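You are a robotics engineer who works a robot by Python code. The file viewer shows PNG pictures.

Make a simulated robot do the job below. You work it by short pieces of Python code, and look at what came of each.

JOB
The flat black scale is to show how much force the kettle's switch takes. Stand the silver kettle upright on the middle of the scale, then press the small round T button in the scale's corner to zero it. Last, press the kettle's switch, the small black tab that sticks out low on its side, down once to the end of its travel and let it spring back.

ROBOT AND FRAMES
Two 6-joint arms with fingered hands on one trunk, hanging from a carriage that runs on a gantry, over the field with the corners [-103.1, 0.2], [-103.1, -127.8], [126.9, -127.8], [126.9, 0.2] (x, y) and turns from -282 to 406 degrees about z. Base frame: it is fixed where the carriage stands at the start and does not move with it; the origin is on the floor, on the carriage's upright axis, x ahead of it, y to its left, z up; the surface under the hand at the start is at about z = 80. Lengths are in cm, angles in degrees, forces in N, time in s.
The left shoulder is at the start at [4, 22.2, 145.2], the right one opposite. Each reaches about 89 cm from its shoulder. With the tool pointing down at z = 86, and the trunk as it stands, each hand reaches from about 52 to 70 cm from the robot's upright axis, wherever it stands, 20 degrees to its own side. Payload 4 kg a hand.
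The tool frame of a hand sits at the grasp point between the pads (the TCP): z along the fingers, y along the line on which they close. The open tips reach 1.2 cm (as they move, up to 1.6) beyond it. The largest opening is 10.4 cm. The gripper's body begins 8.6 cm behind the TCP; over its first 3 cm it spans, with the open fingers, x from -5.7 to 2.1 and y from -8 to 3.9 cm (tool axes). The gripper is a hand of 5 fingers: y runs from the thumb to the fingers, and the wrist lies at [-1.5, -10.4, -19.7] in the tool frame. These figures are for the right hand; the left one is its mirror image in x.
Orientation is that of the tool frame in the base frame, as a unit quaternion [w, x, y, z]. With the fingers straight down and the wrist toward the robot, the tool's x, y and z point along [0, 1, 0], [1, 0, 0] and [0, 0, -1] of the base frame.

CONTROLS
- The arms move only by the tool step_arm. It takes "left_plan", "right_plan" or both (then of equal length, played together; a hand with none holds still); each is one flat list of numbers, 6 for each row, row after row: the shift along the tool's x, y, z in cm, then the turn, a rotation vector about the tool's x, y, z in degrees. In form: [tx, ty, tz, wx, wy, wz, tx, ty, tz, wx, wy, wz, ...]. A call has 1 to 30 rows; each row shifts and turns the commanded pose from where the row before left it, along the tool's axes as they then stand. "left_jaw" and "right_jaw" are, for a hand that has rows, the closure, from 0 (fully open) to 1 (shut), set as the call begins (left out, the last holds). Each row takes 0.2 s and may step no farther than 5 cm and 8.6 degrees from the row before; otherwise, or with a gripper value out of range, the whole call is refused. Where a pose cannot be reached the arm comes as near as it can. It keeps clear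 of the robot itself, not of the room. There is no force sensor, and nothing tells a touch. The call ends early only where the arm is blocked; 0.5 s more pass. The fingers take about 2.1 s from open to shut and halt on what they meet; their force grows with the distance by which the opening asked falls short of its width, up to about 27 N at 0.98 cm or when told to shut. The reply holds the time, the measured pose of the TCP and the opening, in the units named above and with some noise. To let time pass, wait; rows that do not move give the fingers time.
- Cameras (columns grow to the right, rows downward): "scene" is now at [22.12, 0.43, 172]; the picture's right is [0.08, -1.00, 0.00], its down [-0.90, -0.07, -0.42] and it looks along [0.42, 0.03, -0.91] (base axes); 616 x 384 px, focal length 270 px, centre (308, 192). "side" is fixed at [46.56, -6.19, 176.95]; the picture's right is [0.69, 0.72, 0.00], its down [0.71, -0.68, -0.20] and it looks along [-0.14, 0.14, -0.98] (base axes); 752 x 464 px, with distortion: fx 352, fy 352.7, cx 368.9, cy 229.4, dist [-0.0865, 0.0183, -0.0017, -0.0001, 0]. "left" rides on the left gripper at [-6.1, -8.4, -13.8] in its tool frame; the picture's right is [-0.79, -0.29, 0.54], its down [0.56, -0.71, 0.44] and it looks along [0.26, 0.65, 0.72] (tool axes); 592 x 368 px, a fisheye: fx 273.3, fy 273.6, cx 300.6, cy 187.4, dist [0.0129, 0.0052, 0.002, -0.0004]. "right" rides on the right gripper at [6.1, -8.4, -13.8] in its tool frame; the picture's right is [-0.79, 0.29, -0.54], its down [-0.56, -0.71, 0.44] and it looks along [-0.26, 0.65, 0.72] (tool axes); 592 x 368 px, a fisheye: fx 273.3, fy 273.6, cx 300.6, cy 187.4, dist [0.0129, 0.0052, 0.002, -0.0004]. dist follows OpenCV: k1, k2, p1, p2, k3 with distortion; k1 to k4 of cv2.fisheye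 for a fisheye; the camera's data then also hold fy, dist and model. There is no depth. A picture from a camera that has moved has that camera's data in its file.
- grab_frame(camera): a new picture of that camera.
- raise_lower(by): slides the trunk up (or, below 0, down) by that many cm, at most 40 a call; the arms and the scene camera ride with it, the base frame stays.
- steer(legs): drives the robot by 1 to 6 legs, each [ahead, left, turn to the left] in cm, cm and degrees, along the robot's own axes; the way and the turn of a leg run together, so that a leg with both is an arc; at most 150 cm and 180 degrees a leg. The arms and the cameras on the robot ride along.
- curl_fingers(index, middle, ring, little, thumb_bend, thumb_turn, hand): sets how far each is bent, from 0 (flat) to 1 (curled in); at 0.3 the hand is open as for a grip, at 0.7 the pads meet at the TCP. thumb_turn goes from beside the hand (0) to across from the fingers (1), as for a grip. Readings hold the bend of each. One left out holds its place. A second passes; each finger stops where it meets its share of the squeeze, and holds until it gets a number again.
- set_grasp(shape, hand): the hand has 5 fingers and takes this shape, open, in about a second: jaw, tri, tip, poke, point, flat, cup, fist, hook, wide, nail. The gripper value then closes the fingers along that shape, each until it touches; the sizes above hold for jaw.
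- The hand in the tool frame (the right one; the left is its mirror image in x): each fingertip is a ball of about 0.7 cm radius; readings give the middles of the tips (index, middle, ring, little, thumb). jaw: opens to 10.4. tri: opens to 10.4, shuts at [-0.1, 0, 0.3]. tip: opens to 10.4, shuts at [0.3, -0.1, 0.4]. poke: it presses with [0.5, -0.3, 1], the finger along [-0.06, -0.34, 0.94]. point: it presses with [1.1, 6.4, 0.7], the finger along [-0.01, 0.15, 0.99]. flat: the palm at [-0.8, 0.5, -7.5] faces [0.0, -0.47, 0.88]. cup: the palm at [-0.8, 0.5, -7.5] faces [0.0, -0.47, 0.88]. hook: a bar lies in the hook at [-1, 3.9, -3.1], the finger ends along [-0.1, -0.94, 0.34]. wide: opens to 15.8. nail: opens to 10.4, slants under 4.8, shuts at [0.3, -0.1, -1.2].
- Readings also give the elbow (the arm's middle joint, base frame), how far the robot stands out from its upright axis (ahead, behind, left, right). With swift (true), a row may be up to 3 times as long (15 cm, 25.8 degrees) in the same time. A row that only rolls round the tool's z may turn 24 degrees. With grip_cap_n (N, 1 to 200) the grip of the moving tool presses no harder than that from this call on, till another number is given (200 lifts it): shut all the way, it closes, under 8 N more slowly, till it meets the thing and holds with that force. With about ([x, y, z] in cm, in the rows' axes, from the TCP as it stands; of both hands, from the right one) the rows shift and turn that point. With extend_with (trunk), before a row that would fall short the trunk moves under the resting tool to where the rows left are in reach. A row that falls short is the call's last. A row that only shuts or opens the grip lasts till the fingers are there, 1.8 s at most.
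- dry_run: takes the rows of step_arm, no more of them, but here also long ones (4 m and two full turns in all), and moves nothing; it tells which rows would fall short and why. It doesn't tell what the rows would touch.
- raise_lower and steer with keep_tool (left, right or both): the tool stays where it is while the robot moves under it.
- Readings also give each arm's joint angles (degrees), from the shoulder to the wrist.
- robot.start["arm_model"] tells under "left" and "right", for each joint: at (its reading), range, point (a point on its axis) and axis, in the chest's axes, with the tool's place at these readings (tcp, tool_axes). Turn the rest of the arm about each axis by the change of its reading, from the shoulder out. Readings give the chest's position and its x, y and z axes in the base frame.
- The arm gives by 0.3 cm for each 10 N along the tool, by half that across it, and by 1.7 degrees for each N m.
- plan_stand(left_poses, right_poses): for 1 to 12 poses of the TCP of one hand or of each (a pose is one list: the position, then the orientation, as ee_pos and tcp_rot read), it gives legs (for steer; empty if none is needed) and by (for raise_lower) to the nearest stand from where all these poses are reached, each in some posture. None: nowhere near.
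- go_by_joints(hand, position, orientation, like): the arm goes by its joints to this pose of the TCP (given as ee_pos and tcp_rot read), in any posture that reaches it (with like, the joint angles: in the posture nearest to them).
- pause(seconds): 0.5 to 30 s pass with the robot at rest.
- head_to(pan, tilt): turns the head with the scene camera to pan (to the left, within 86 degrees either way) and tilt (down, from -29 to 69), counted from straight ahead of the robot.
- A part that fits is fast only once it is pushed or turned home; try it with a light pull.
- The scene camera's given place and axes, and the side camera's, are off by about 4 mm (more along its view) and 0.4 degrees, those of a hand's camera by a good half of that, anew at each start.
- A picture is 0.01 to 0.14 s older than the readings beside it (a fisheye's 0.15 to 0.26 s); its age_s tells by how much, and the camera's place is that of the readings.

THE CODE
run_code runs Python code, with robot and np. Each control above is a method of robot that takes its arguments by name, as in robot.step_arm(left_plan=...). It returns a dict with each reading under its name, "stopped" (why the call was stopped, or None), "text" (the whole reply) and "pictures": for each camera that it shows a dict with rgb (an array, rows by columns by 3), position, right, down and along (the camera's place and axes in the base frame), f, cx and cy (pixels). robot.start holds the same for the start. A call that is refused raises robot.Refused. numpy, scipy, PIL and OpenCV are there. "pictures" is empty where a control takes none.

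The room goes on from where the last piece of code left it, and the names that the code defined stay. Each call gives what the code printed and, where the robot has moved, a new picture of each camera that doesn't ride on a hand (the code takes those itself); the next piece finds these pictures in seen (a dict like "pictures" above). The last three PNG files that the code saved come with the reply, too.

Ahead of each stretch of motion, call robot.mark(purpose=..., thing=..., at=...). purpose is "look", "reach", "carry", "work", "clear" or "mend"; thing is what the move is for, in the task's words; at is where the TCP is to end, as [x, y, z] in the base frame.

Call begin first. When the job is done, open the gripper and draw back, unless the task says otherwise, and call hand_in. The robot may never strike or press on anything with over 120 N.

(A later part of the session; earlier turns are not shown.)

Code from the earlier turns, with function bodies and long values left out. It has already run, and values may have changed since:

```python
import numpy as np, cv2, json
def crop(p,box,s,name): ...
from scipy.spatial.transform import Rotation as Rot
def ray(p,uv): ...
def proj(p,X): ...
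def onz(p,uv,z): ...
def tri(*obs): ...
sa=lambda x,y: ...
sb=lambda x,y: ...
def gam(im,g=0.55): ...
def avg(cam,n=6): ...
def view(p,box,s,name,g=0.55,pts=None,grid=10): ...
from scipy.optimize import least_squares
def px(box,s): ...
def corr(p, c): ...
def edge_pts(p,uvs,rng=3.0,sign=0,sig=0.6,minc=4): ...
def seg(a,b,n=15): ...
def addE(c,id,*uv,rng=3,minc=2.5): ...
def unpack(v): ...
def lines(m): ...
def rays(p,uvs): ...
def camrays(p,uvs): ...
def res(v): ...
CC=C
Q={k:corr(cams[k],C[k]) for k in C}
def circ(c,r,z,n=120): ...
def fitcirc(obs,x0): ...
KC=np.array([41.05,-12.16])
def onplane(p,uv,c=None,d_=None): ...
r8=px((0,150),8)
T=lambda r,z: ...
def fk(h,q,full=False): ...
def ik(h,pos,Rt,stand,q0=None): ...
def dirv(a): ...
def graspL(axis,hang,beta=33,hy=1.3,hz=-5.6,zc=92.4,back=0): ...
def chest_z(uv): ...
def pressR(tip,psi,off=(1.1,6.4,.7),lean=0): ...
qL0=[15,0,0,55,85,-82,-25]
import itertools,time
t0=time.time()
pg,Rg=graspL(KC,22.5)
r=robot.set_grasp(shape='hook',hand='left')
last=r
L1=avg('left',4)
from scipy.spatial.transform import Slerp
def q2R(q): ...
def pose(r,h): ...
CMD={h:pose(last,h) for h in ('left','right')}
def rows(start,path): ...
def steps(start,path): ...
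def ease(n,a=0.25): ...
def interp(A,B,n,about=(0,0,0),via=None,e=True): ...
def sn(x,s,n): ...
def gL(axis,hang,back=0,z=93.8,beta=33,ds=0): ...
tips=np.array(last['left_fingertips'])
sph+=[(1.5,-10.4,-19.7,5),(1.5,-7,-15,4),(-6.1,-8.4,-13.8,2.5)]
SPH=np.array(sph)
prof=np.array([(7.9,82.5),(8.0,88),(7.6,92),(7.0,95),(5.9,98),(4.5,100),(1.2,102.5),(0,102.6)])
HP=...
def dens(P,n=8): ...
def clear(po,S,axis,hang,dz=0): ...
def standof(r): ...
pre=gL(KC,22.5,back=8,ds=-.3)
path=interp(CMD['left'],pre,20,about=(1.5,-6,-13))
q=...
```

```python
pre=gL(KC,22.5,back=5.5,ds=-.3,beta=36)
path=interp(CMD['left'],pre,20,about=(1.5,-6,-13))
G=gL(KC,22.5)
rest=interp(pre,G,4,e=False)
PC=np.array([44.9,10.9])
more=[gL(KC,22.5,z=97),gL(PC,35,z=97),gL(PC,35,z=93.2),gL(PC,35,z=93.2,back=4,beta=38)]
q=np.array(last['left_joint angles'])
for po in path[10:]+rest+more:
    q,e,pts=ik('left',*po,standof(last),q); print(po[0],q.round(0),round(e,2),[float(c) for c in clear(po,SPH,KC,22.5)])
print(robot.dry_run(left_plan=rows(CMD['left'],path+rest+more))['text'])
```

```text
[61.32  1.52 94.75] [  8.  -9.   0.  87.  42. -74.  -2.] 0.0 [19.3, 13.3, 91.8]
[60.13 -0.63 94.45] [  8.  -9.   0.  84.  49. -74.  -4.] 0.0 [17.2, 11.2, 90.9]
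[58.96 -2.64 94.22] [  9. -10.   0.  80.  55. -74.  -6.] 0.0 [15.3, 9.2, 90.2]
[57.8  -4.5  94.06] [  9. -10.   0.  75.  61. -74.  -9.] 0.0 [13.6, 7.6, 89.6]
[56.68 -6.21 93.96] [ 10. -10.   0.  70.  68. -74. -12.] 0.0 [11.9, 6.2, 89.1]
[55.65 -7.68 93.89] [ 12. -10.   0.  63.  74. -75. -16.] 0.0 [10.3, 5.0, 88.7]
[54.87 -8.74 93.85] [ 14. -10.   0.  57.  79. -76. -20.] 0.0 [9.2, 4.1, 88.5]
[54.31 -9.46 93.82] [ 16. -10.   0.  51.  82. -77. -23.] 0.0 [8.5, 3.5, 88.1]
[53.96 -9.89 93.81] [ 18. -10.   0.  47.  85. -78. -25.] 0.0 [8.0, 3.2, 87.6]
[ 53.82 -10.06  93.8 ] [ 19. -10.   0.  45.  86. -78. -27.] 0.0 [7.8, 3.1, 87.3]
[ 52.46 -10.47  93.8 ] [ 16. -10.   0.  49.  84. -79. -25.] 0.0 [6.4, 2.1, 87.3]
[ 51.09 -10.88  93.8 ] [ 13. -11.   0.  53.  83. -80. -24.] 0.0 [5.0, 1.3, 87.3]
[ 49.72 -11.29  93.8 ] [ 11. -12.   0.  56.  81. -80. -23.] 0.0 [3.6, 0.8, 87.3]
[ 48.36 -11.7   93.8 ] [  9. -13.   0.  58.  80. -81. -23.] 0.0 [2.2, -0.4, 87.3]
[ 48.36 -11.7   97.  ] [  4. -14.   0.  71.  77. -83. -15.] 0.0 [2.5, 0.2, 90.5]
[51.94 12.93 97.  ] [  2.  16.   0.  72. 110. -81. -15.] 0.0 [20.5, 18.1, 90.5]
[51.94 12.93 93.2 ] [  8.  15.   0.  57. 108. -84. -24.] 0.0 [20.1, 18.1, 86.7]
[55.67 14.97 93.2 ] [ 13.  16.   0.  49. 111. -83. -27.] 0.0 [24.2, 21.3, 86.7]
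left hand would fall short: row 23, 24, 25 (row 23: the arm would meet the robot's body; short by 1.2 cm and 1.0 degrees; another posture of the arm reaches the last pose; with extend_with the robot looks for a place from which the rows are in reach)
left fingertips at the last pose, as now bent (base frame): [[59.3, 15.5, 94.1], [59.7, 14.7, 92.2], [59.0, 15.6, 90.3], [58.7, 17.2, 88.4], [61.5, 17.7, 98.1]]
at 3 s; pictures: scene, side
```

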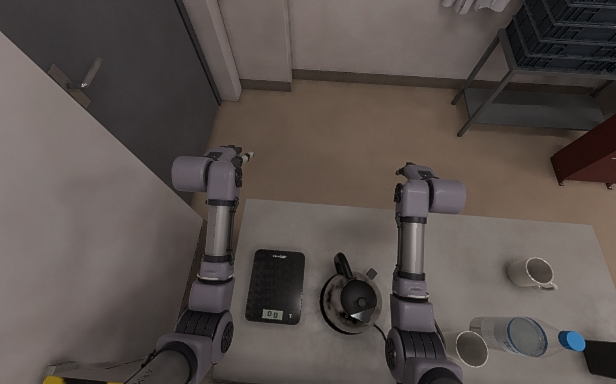

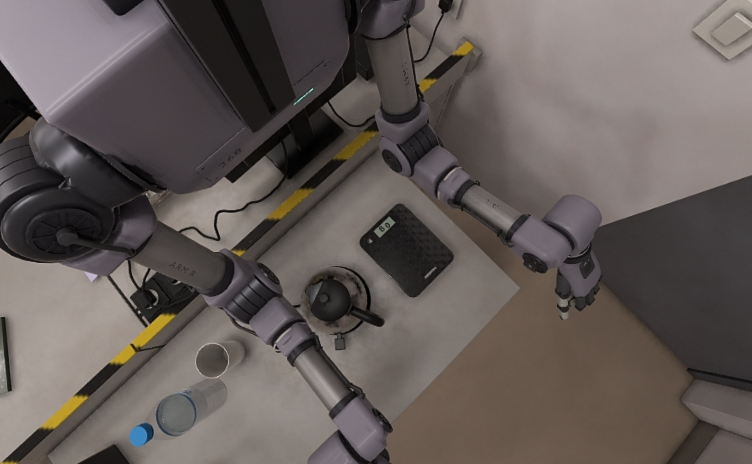

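```python
for hh in (-7,-10):
    st=(14.15,0,hh,145.25); print(st)
    for po in [gL(KC,22.5,back=6.5),G,gL(KC,22.5,z=98),gL(PC,22.5,z=93.2),gL(PC,22.5,z=93.2,back=4.5,beta=38),gL(PC,32,z=93.2),gL(PC,32,z=93.2,back=4.5,beta=38)]:
        q,e,pts=ik('left',*po,st,qL0); print('  ',po[0],q.round(0),round(e,2))
for hh,z in ((20,145.2),(28,145.2),(35,145.2),(20,153)):
    st=(14.15,0,hh,z); print(st)
    for po in [pressR([35.7,5.2,82],70),pressR([35.7,5.2,87],70),pressR([35.7,5.2,82],80),pressR([54.8,5.4,83.5],65)]:
        q,e,pts=ik('right',*po,st,[10,0,0,90,40,-70,0]); print('  ',po[0],q.round(0),round(e,2),pts[3].round(0))
```

```text
(14.15, 0, -7, 145.25)
   [54.36 -9.21 93.8 ] [ 16.  -4.   0.  51.  91. -79. -24.] 0.0
   [ 48.36 -11.7   93.8 ] [  4.  -8.   0.  66.  86. -78. -20.] 0.0
   [ 48.36 -11.7   98.  ] [ -1. -10.   0.  80.  82. -79. -11.] 0.0
   [52.21 11.36 93.2 ] [ 11.  17.   0.  51. 108. -92. -26.] 0.0
   [56.75 12.74 93.2 ] [ 20.  18.   0.  36. 108. -92. -31.] 0.0
   [52.03 12.56 93.2 ] [  3.  20.   0.  60. 115. -82. -25.] 0.0
   [56.29 14.67 93.2 ] [  9.  21.   0.  51. 118. -82. -28.] 0.0
(14.15, 0, -10, 145.25)
   [54.36 -9.21 93.8 ] [ 13.  -2.   0.  55.  93. -77. -22.] 0.0
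   [ 48.36 -11.7   93.8 ] [  2.  -6.   0.  69.  89. -76. -20.] 0.0
   [ 48.36 -11.7   98.  ] [ -2.  -7.   0.  82.  85. -77. -10.] 0.0
   [52.21 11.36 93.2 ] [  8.  20.   0.  54. 112. -90. -26.] 0.0
   [56.75 12.74 93.2 ] [ 16.  20.   0.  41. 113. -90. -30.] 0.0
   [52.03 12.56 93.2 ] [ -0.  22.   0.  62. 119. -81. -26.] 0.0
   [56.29 14.67 93.2 ] [  6.  23.   0.  53. 122. -80. -29.] 0.0
(14.15, 0, 20, 145.2)
   [34.54 -1.19 82.7 ] [-38. -23.   0. 111.  19. -57. -75.] 0.0 [  5. -13. 118.]
   [34.54 -1.19 87.7 ] [-40. -23.   0. 121.  20. -65. -74.] 1.53 [  4. -13. 119.]
   [35.67 -1.29 82.7 ] [-34. -19.   0. 111.  21. -65. -80.] 0.0 [  7. -14. 117.]
   [53.09 -0.87 84.2 ] [-13.  -9.   0. 100.  20. -63. -54.] 0.0 [ 19. -16. 111.]
(14.15, 0, 28, 145.2)
   [34.54 -1.19 82.7 ] [-42. -20.   0. 113.  21. -51. -69.] 0.0 [  6. -17. 119.]
   [34.54 -1.19 87.7 ] [-45. -23.   0. 124.  19. -59. -69.] 0.5 [  4. -15. 121.]
   [35.67 -1.29 82.7 ] [-38. -16.   0. 113.  24. -59. -74.] 0.0 [  8. -18. 117.]
   [53.09 -0.87 84.2 ] [-18.  -3.   0. 105.  23. -58. -46.] 0.0 [ 20. -20. 112.]
(14.15, 0, 35, 145.2)
   [34.54 -1.19 82.7 ] [-45. -17.   0. 114.  22. -45. -63.] 0.0 [  7. -20. 120.]
   [34.54 -1.19 87.7 ] [-49. -22.   0. 125.  19. -53. -64.] 0.0 [  5. -18. 122.]
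   [35.67 -1.29 82.7 ] [-42. -13.   0. 115.  26. -52. -68.] 0.0 [  9. -21. 118.]
   [53.09 -0.87 84.2 ] [-24.   3.   0. 108.  24. -53. -38.] 0.0 [ 22. -24. 113.]
(14.15, 0, 20, 153)
   [34.54 -1.19 82.7 ] [-31. -16.   0.  93.  26. -45. -77.] 0.0 [  8. -16. 123.]
   [34.54 -1.19 87.7 ] [-36. -20.   0. 105.  21. -53. -75.] 0.0 [  6. -14. 125.]
   [35.67 -1.29 82.7 ] [-28. -14.   0.  93.  28. -53. -83.] 0.0 [ 11. -16. 122.]
   [53.09 -0.87 84.2 ] [ -8.  -7.   0.  82.  26. -50. -60.] 0.0 [ 22. -16. 119.]
at 3 s; pictures: none, as the robot has not moved
```

```python
r=robot.steer(legs=[[0,0,-10]]); last=r; print(r['stopped'],r['robot x, y, heading'],r['chest position'],r['left_ee_pos'],r['right_ee_pos'])
CMD={h:pose(last,h) for h in ('left','right')}
pre=gL(KC,22.5,back=6.5,ds=-.3,beta=34)
path=interp(CMD['left'],pre,18,about=(1.5,-6,-13))
rest=interp(pre,G,4,e=False)
more=[gL(KC,22.5,z=98),gL(PC,28,z=98),gL(PC,28,z=93.2),gL(PC,28,z=93.2,back=4.5,beta=38)]
print([float(a.max()) for a in steps(CMD['left'],path)],min(min(clear(po,SPH,KC,22.5)[:2]) for po in path))
d=robot.dry_run(left_plan=rows(CMD['left'],path+rest+more)); print(d['text']); print(d.keys())
def go(h,path,**kw):
    global last
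    r=robot.step_arm(**{h+'_plan':rows(CMD[h],path)},**kw); last=r; CMD[h]=path[-1]
    p,Rm=pose(r,h)
    print('stopped',r['stopped'],'t',r['time'],'pos',p,'err',p-path[-1][0],'rot err(base)',np.degrees(Rot.from_matrix(Rm@path[-1][1].T).as_rotvec()),'q',r[h+'_joint angles'],'chest z',r['chest position'][2])
    return r
if 'short' not in d['text']:
    r=go('left',path)
    L2=avg('left',5); D2=avg('side',3); S2=avg('scene',3)
    def kmodel(axis,hang,dz=0):
        h=dens(HP,10); H3=np.r_[axis,dz]+h[:,:1]*dirv(hang)+h[:,1:]*np.array([0,0,1])
        return [((255,0,0),H3),((0,255,0),np.vstack([circ(axis,4.43,99.9+dz),circ(axis,8.93,82.7+dz),circ(axis,7.95,88+dz)]))]
    view(corr(L2,CC['L']),(0,0,592,368),2,'a.png',grid=50,g=0.6,pts=kmodel(KC,22.5))
    view(corr(D2,CC['D']),(290,200,500,410),5,'b.png',g=0.6,pts=kmodel(KC,22.5))
```

```text
None [13.76, 0.12, -10.1] [14.09, -0.12, 145.29] [74.55, 14.06, 102.53] [66.39, -34.75, 99.96]
[2.9834007894974843, 6.640814651534311] 3.8
every row is in reach
left fingertips at the last pose, as now bent (base frame): [[60.4, 14.1, 94.2], [60.5, 13.3, 92.3], [60.2, 14.1, 90.4], [59.8, 15.8, 88.5], [62.8, 15.8, 98.3]]
dict_keys(['stopped', 'text', 'every row is in reach', 'left fingertips at the last pose, as now bent (base frame)', 'pictures'])
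stopped None t 8.4 pos [54.71 -9.47 93.97] err [0.13 0.08 0.17] rot err(base) [ 0.08 -0.14  0.04] q [13.0, -1.8, 0.0, 55.4, 93.6, -76.5, -22.3] chest z 145.29
at 8 s; pictures: scene, side, a.png, b.png
```

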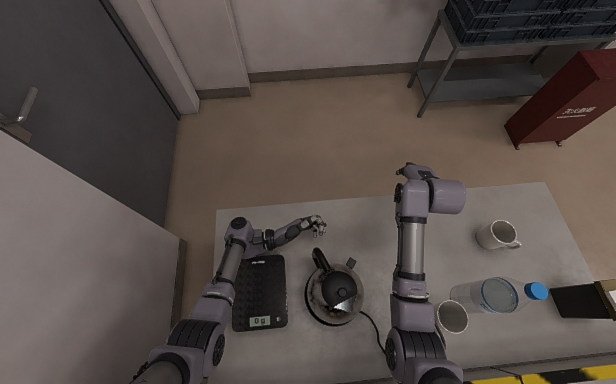

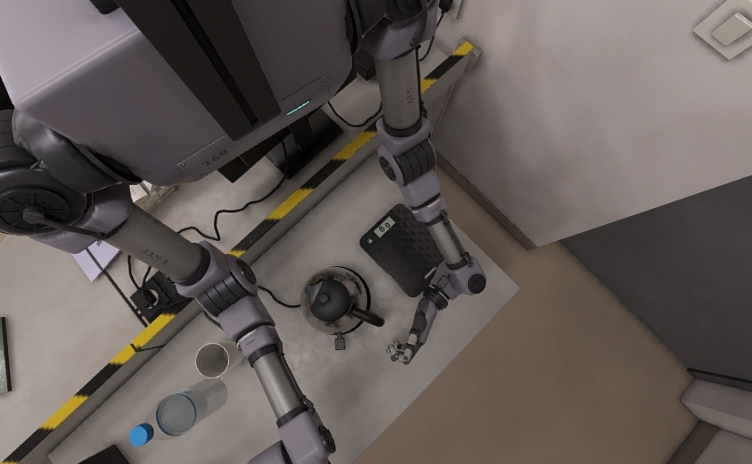

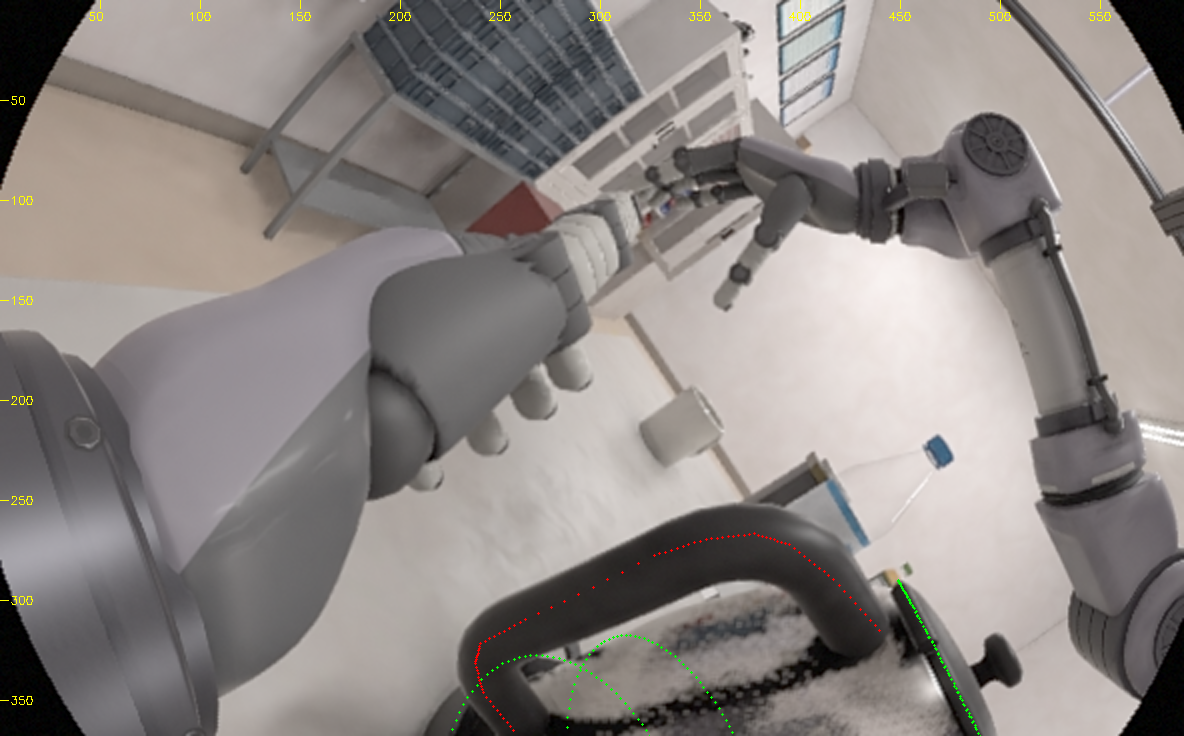

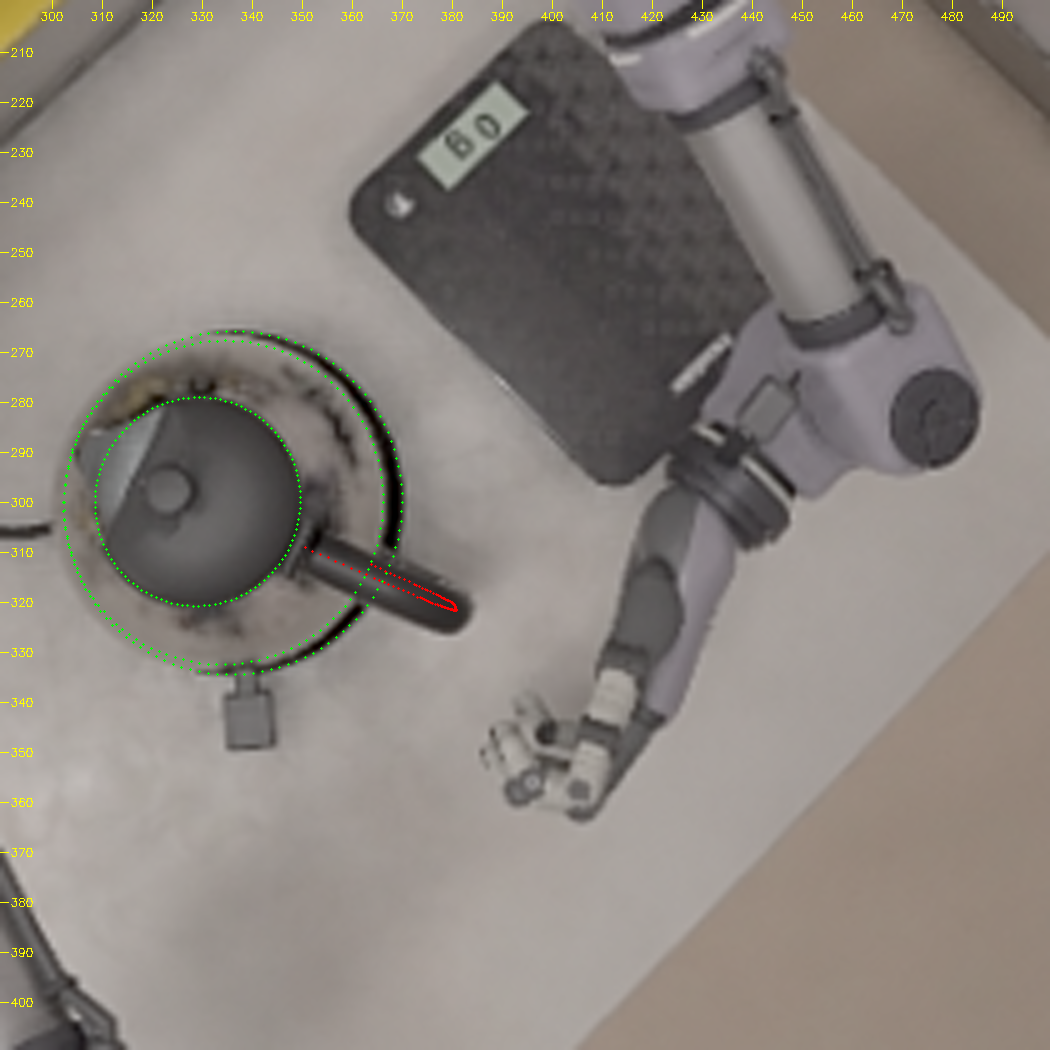

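```python
QL2=corr(L2,CC['L']); QD2=corr(D2,CC['D']); QS2=corr(S2,CC['S'])
po=pose(last,'left'); tips=np.array(last['left_fingertips']); print(tips)
W=tips@po[1].T+po[0]
view(QL2,(190,140,520,368),4,'a.png',grid=20,g=0.6,pts=[((255,0,0),W)])
mc=np.array([sn(x,s,0) for x in (-1,) for s in np.arange(-6,3.1,1)])@po[1].T+po[0]
view(QD2,(370,290,450,375),12,'b.png',g=0.6,pts=[((255,0,0),W),((0,255,0),mc)])
view(QS2,(260,205,340,275),12,'c.png',g=0.6,pts=[((255,0,0),W),((0,255,0),mc)])
```

```text
[[-0.91  3.29 -1.64]
 [ 1.    3.69 -0.96]
 [ 2.91  3.15 -1.57]
 [ 4.8   2.   -3.  ]
 [-4.96  4.8  -4.19]]
at 8 s; pictures: a.png, b.png, c.png
```

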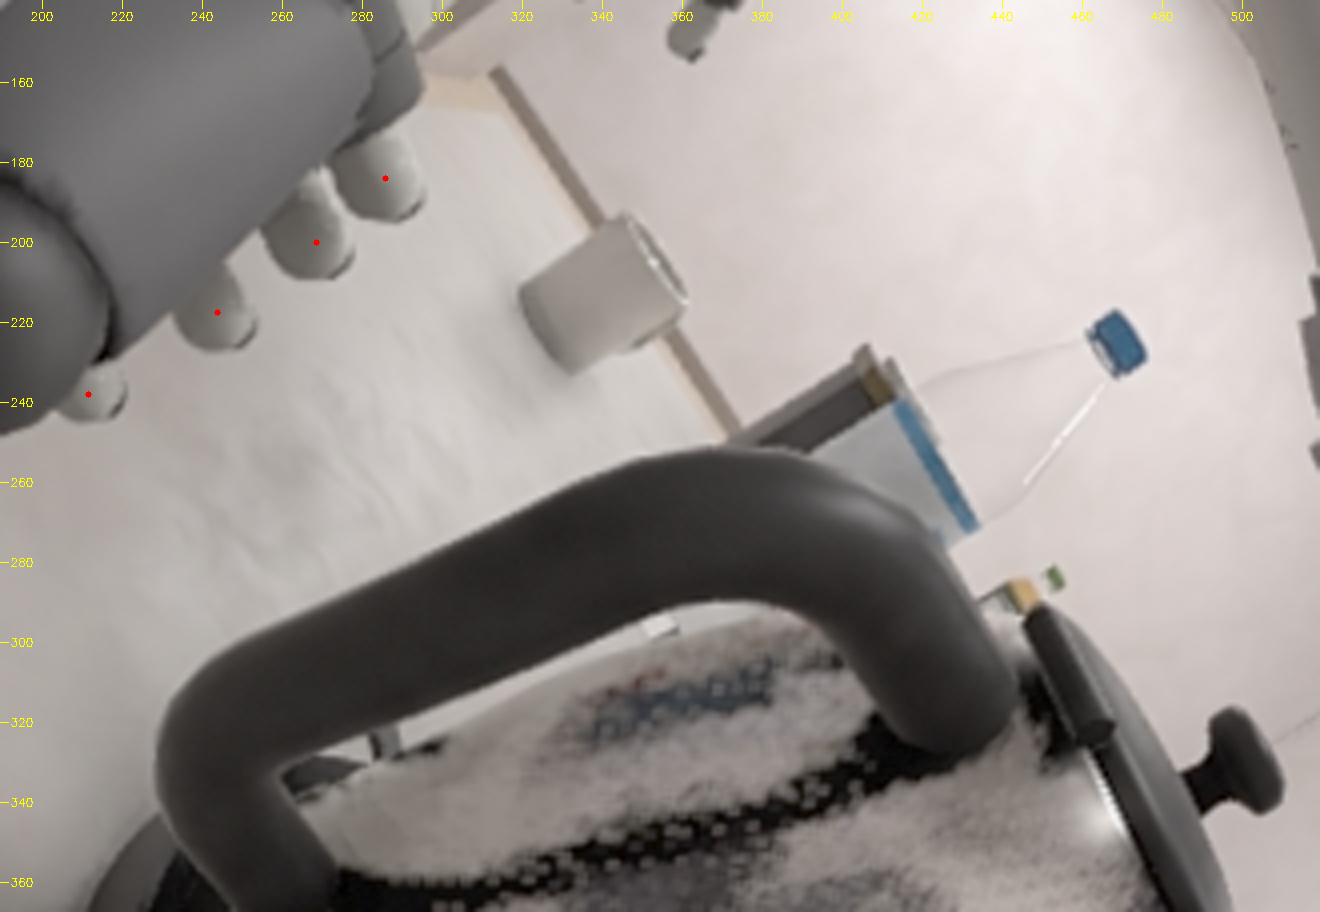

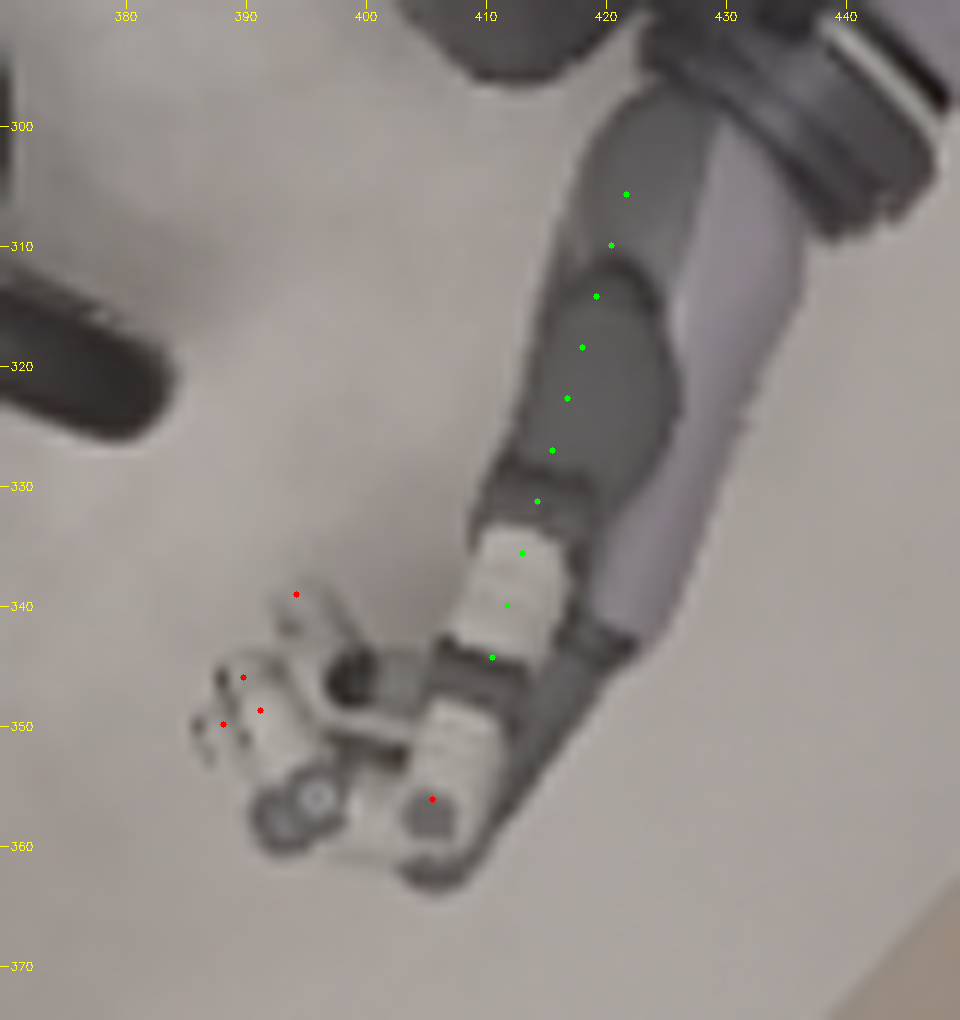

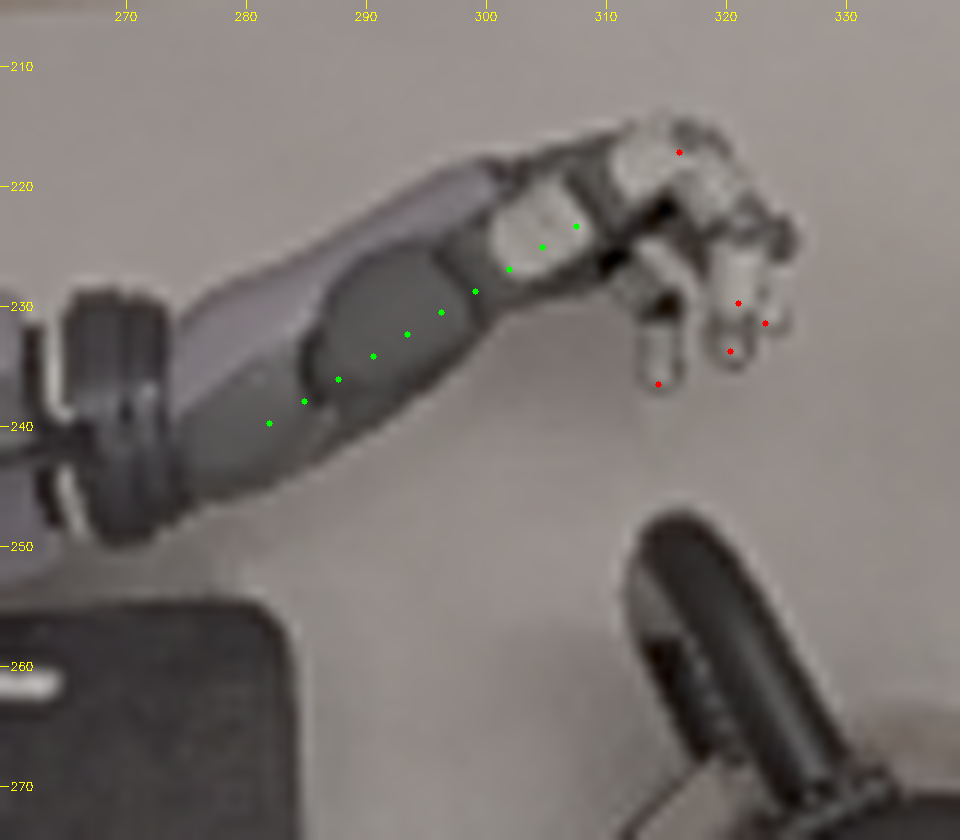

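```python
def tosn(X,po):
    t=po[1].T@(X-po[0]); d=t[1:]-np.array([.5,-7.5]); return np.array([t[0],d@[.88,.47],d@[-.47,.88]])
d12=px((370,290),12)
zi=po[0][2]+1
for nm,p,z in [('mcp',(590,640),zi),('pip',(435,845),zi),('dip',(315,797),zi),('tip',(262,712),zi),('back',(660,620),zi),('thumb edge1',(545,320),po[0][2]+3.2),('thumb edge2',(500,460),po[0][2]+3.8),('thumb edge3',(455,610),po[0][2]+4.4),('thumb edge4',(410,740),po[0][2]+4.8),('little dip',(350,680),po[0][2]-4.8),('palm heel',(580,180),po[0][2])]:
    print(nm,tosn(onz(QD2,d12(*p),z),po))
l4b=px((190,140),4)
# tube fit: each silhouette ray is rho from the centre line
outer=[(165,730),(215,665),(300,615),(400,567),(500,516),(620,463),(720,446),(810,455),(900,508),(950,560),(1000,640),(157,775),(175,835),(225,900)]
inner=[(290,762),(370,725),(470,686),(570,645),(660,610),(730,598),(790,612),(840,660),(875,712),(283,785),(330,868)]
obs=[(QL2,l4b(*p)) for p in outer+inner]
obs+=[(Q['R'],r8(*p)) for p in [(185,385),(255,460),(340,550),(342,680),(315,860),(130,470),(70,640),(20,800),(60,130),(185,100),(290,145),(350,235),(430,355),(495,465),(508,590),(495,750),(475,910)]]
RY=[ray(p,uv) for p,uv in obs]
def cl(v):
    Hh=v[2:].reshape(-1,2); h=dens(Hh,25); return np.r_[KC,0]+h[:,:1]*dirv(v[1])+h[:,1:]*np.array([0,0,1])
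def f(v):
    H3=cl(v); r=[np.min(np.linalg.norm(np.cross(H3-o,d),axis=1))-v[0] for o,d in RY]
    return np.r_[r,(v[2:]-HP.ravel())*.1,(v[1]-22.5)*.3]
s=least_squares(f,np.r_[1,22.5,HP.ravel()]); print(s.x[:2]); print(s.x[2:].reshape(-1,2).T); print(s.fun[:len(RY)])
HP2=s.x[2:].reshape(-1,2); rho=s.x[0]
h=dens(HP2,30)
for rf in (10.3,10.55,11):
    zz=np.arange(86,98,.05); d=np.min(np.hypot(h[:,0]-rf,zz[:,None]-h[:,1]),1); ok=zz[d>rho+.78]; print(rf,ok.min() if len(ok) else None,ok.max() if len(ok) else None)
```

```text
mcp [-0.98  2.14 -1.68]
pip [-0.98  6.57  0.02]
dip [-0.99  6.4   2.42]
tip [-0.99  5.22  3.81]
back [-0.97  1.41 -2.84]
thumb edge1 [-3.18 -3.27  1.11]
thumb edge2 [-3.78 -0.63  1.26]
thumb edge3 [-4.38  2.12  1.36]
thumb edge4 [-4.78  4.49  1.53]
little dip [4.81 4.73 1.73]
palm heel [ 0.02 -6.    0.77]
[ 1.03 21.96]
[[ 5.06  8.41 10.08 10.98 11.79 12.   12.33 12.06 11.42 10.2   7.91]
 [98.   98.05 97.82 97.35 96.37 94.76 89.41 88.3  87.37 86.45 85.67]]
[-0.05 -0.16 -0.12 -0.1  -0.07 -0.11 -0.11 -0.04  0.01  0.04  0.07 -0.02
 -0.04 -0.08  0.04  0.01  0.04  0.07  0.11  0.1   0.04  0.06  0.11  0.02
 -0.   -0.08 -0.11 -0.19 -0.15 -0.08 -0.1  -0.03 -0.05  0.15  0.09  0.11
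  0.08  0.15  0.17  0.12  0.07  0.1 ]
10.3 88.94999999999983 92.79999999999961
10.55 None None
11 None None
at 8 s; pictures: none, as the robot has not moved
```

```python
G=gL(KC,22.2,back=-.25,z=94.25,ds=.05)
path=interp(CMD['left'],G,7)
r=go('left',path)
def look(hand='left',box=(290,200,500,410),pts=None):
    global Lh,Dn,Sn
    Lh=corr(avg(hand,4),CC[hand[0].upper()]); Dn=corr(avg('side',3),CC['D']); Sn=corr(avg('scene',3),CC['S'])
    view(Lh,(0,0,592,368),2,'a.png',grid=50,g=0.6,pts=pts)
    view(Dn,box,1000//(box[2]-box[0]),'b.png',g=0.6,pts=pts)
    c=proj(Sn,[44,-1,90])[0].astype(int); view(Sn,(c[0]-85,c[1]-60,c[0]+85,min(c[1]+60,384)),6,'c.png',g=0.6,pts=pts)
look(box=(290,240,430,370),pts=kmodel(KC,22.2)[1:])
```

```text
stopped None t 10.2 pos [ 48.29 -11.82  94.44] err [ 0.18 -0.03  0.19] rot err(base) [ 0.29 -0.21  0.25] q [1.3, -6.2, 0.0, 71.1, 87.8, -76.1, -18.1] chest z 145.12
at 10 s; pictures: scene, side, a.png, b.png, c.png
```

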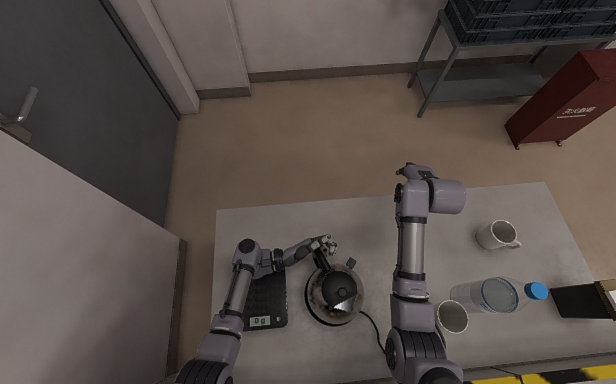

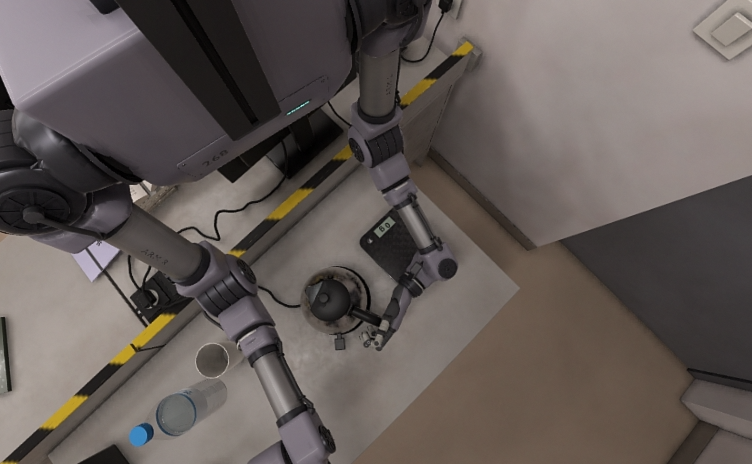

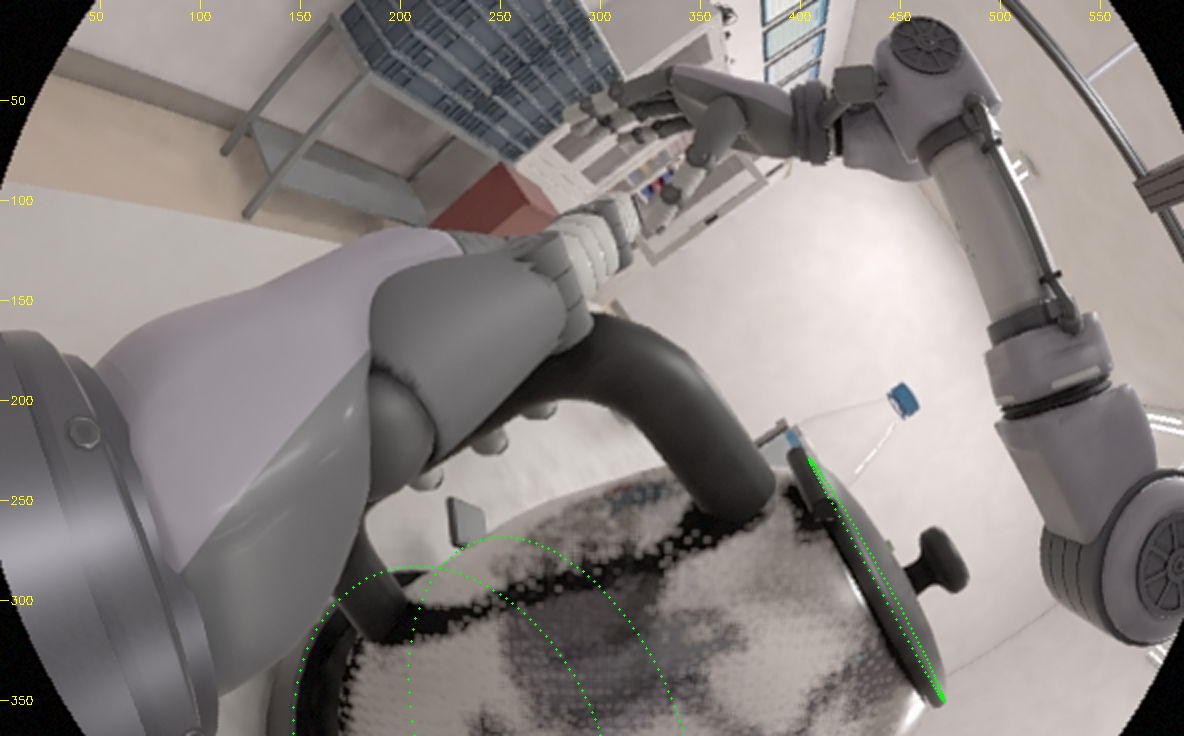

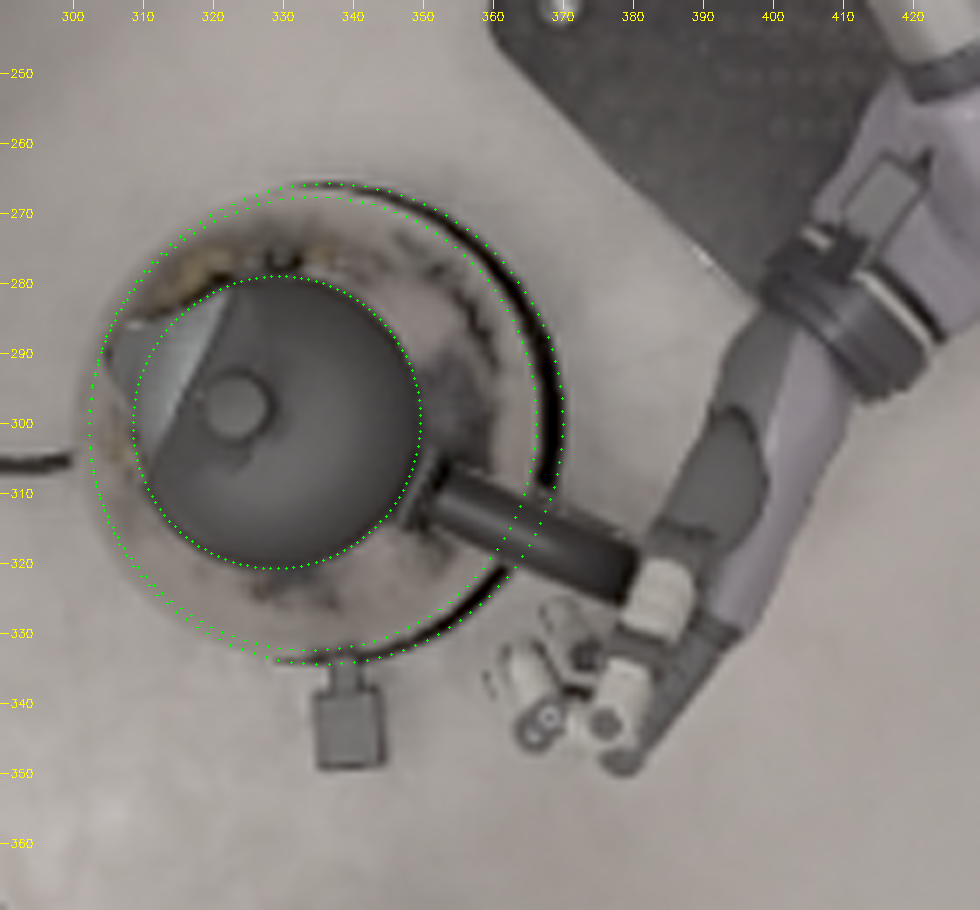

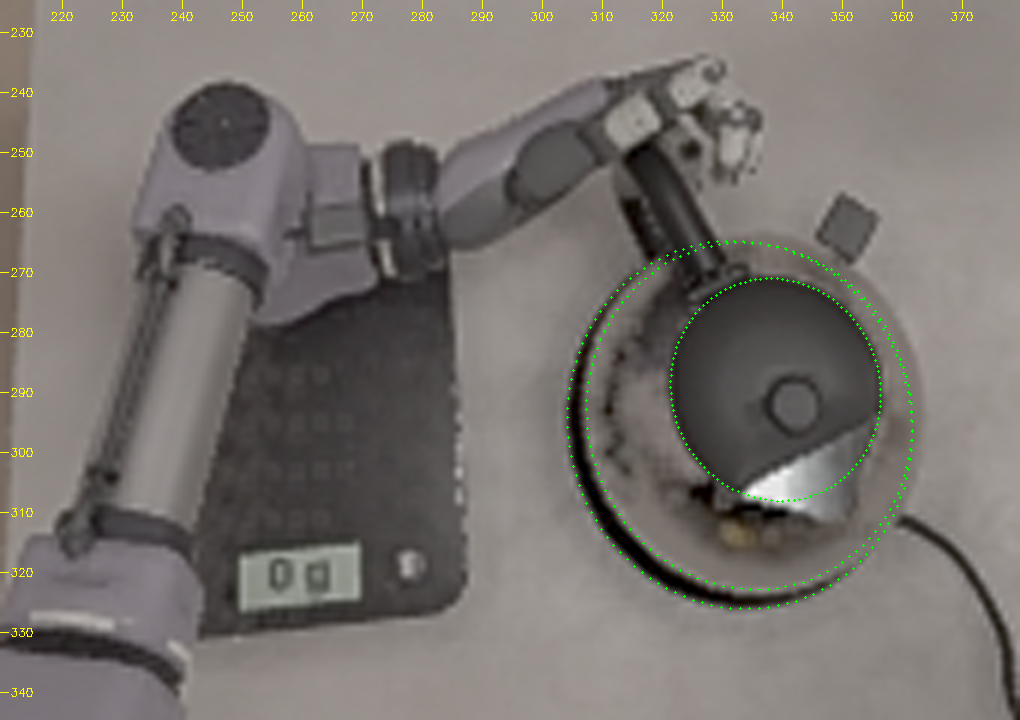

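```python
L3,D3,S3=Lh,Dn,Sn; r3_=last
print(last['left_fingertips'])
r=go('left',[G,G,G],left_jaw=1.0)
print(r['left_fingertips'],r['left_bend'],r['left_opening'])
look(box=(290,240,430,370),pts=kmodel(KC,22.2)[1:])
po=pose(r,'left'); print([tosn(po[0]+po[1]@np.array(t),po) for t in r['left_fingertips']])
```

```text
[[-0.91, 3.29, -1.64], [1.0, 3.69, -0.96], [2.91, 3.15, -1.57], [4.8, 2.0, -3.0], [-4.96, 4.8, -4.19]]
stopped None t 11.9 pos [ 48.1  -11.86  94.44] err [-0.01 -0.07  0.19] rot err(base) [-0.11  0.22  0.07] q [1.3, -6.3, 0.0, 70.9, 88.0, -76.2, -18.1] chest z 145.12
[[-0.67, 0.67, -4.05], [0.97, 0.31, -4.3], [2.76, 0.12, -4.42], [4.53, 0.64, -4.25], [-4.96, 4.8, -4.19]] [0.86, 0.89, 0.87, 0.8, 0.76, 0.13] 1.35
[array([-0.67,  1.77,  2.96]), array([0.97, 1.34, 2.91]), array([2.76, 1.11, 2.89]), array([4.53, 1.65, 2.79]), array([-4.96,  5.34,  0.89])]
at 12 s; pictures: scene, side, a.png, b.png, c.png
```

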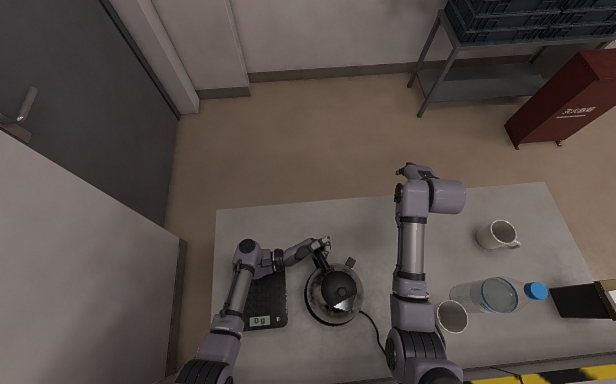

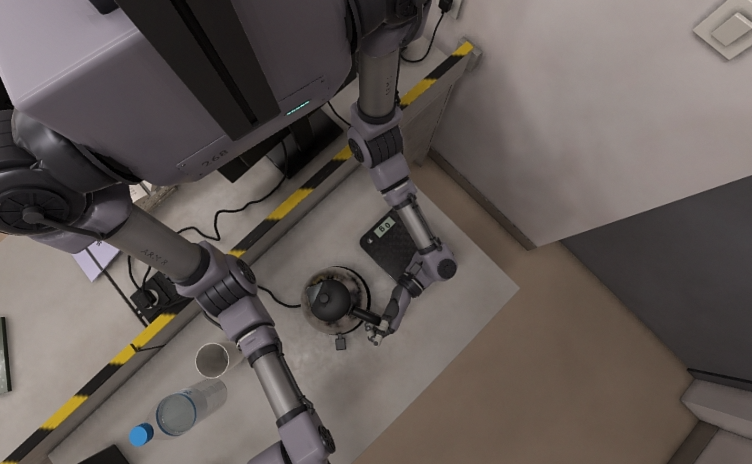

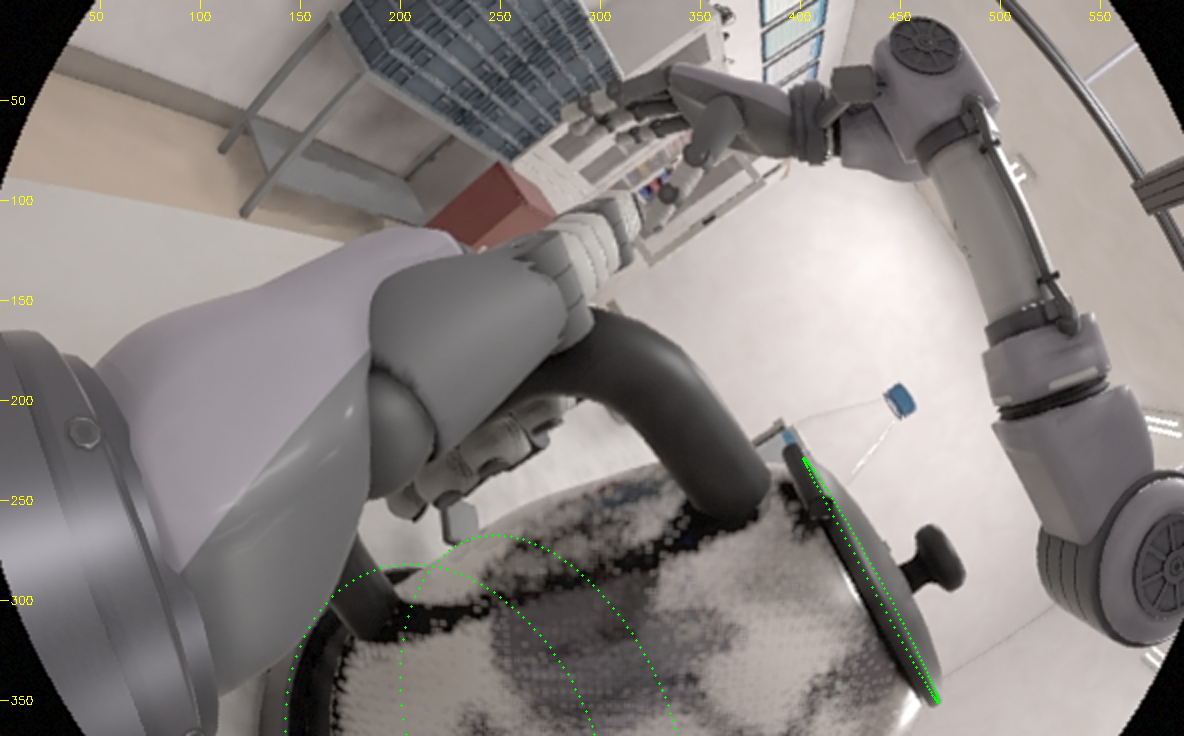

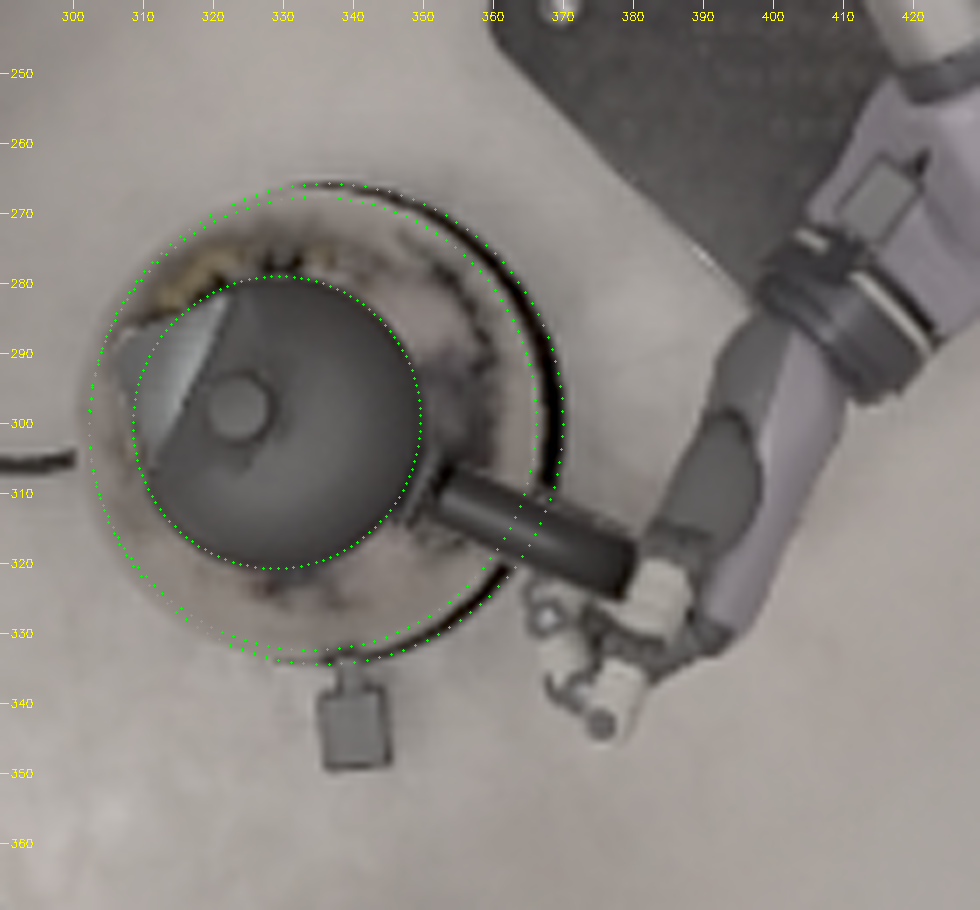

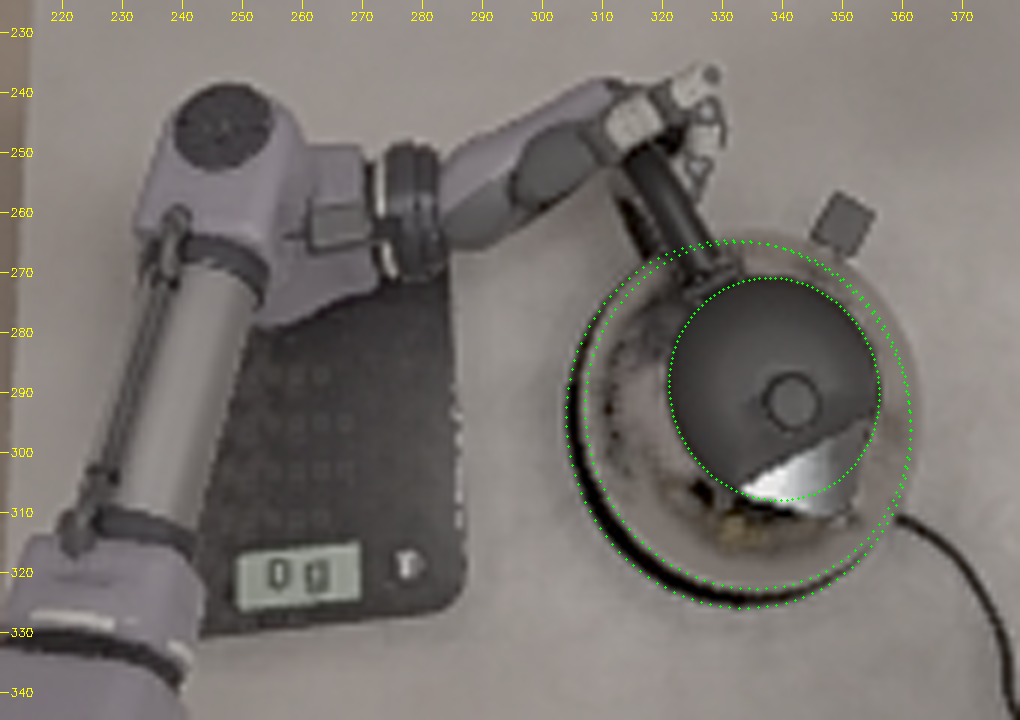

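```python
L4,D4,S4=Lh,Dn,Sn; r4_=last
robot.mark(purpose='carry',thing='silver kettle',at=[52.0,12.0,93.6])
up=(G[0]+np.array([0,0,3.5]),G[1])
r=go('left',interp(G,up,7))
po=pose(r,'left'); print([tosn(po[0]+po[1]@np.array(t),po) for t in r['left_fingertips']],r['left_bend'])
look(box=(290,240,430,370),pts=kmodel(KC,22.2,3.5)[1:])
```

```text
stopped None t 13.8 pos [ 48.13 -11.56  97.76] err [0.02 0.23 0.01] rot err(base) [-0.11 -0.15 -0.29] q [-1.9, -7.2, 0.0, 81.4, 85.1, -77.2, -10.7] chest z 145.12
[array([-0.66,  1.03,  2.44]), array([0.92, 0.65, 2.45]), array([2.66, 0.22, 2.06]), array([4.38, 0.8 , 2.49]), array([-4.38,  5.54,  0.61])] [0.92, 0.95, 0.95, 0.85, 0.8, 0.13]
at 14 s; pictures: scene, side, a.png, b.png, c.png
```

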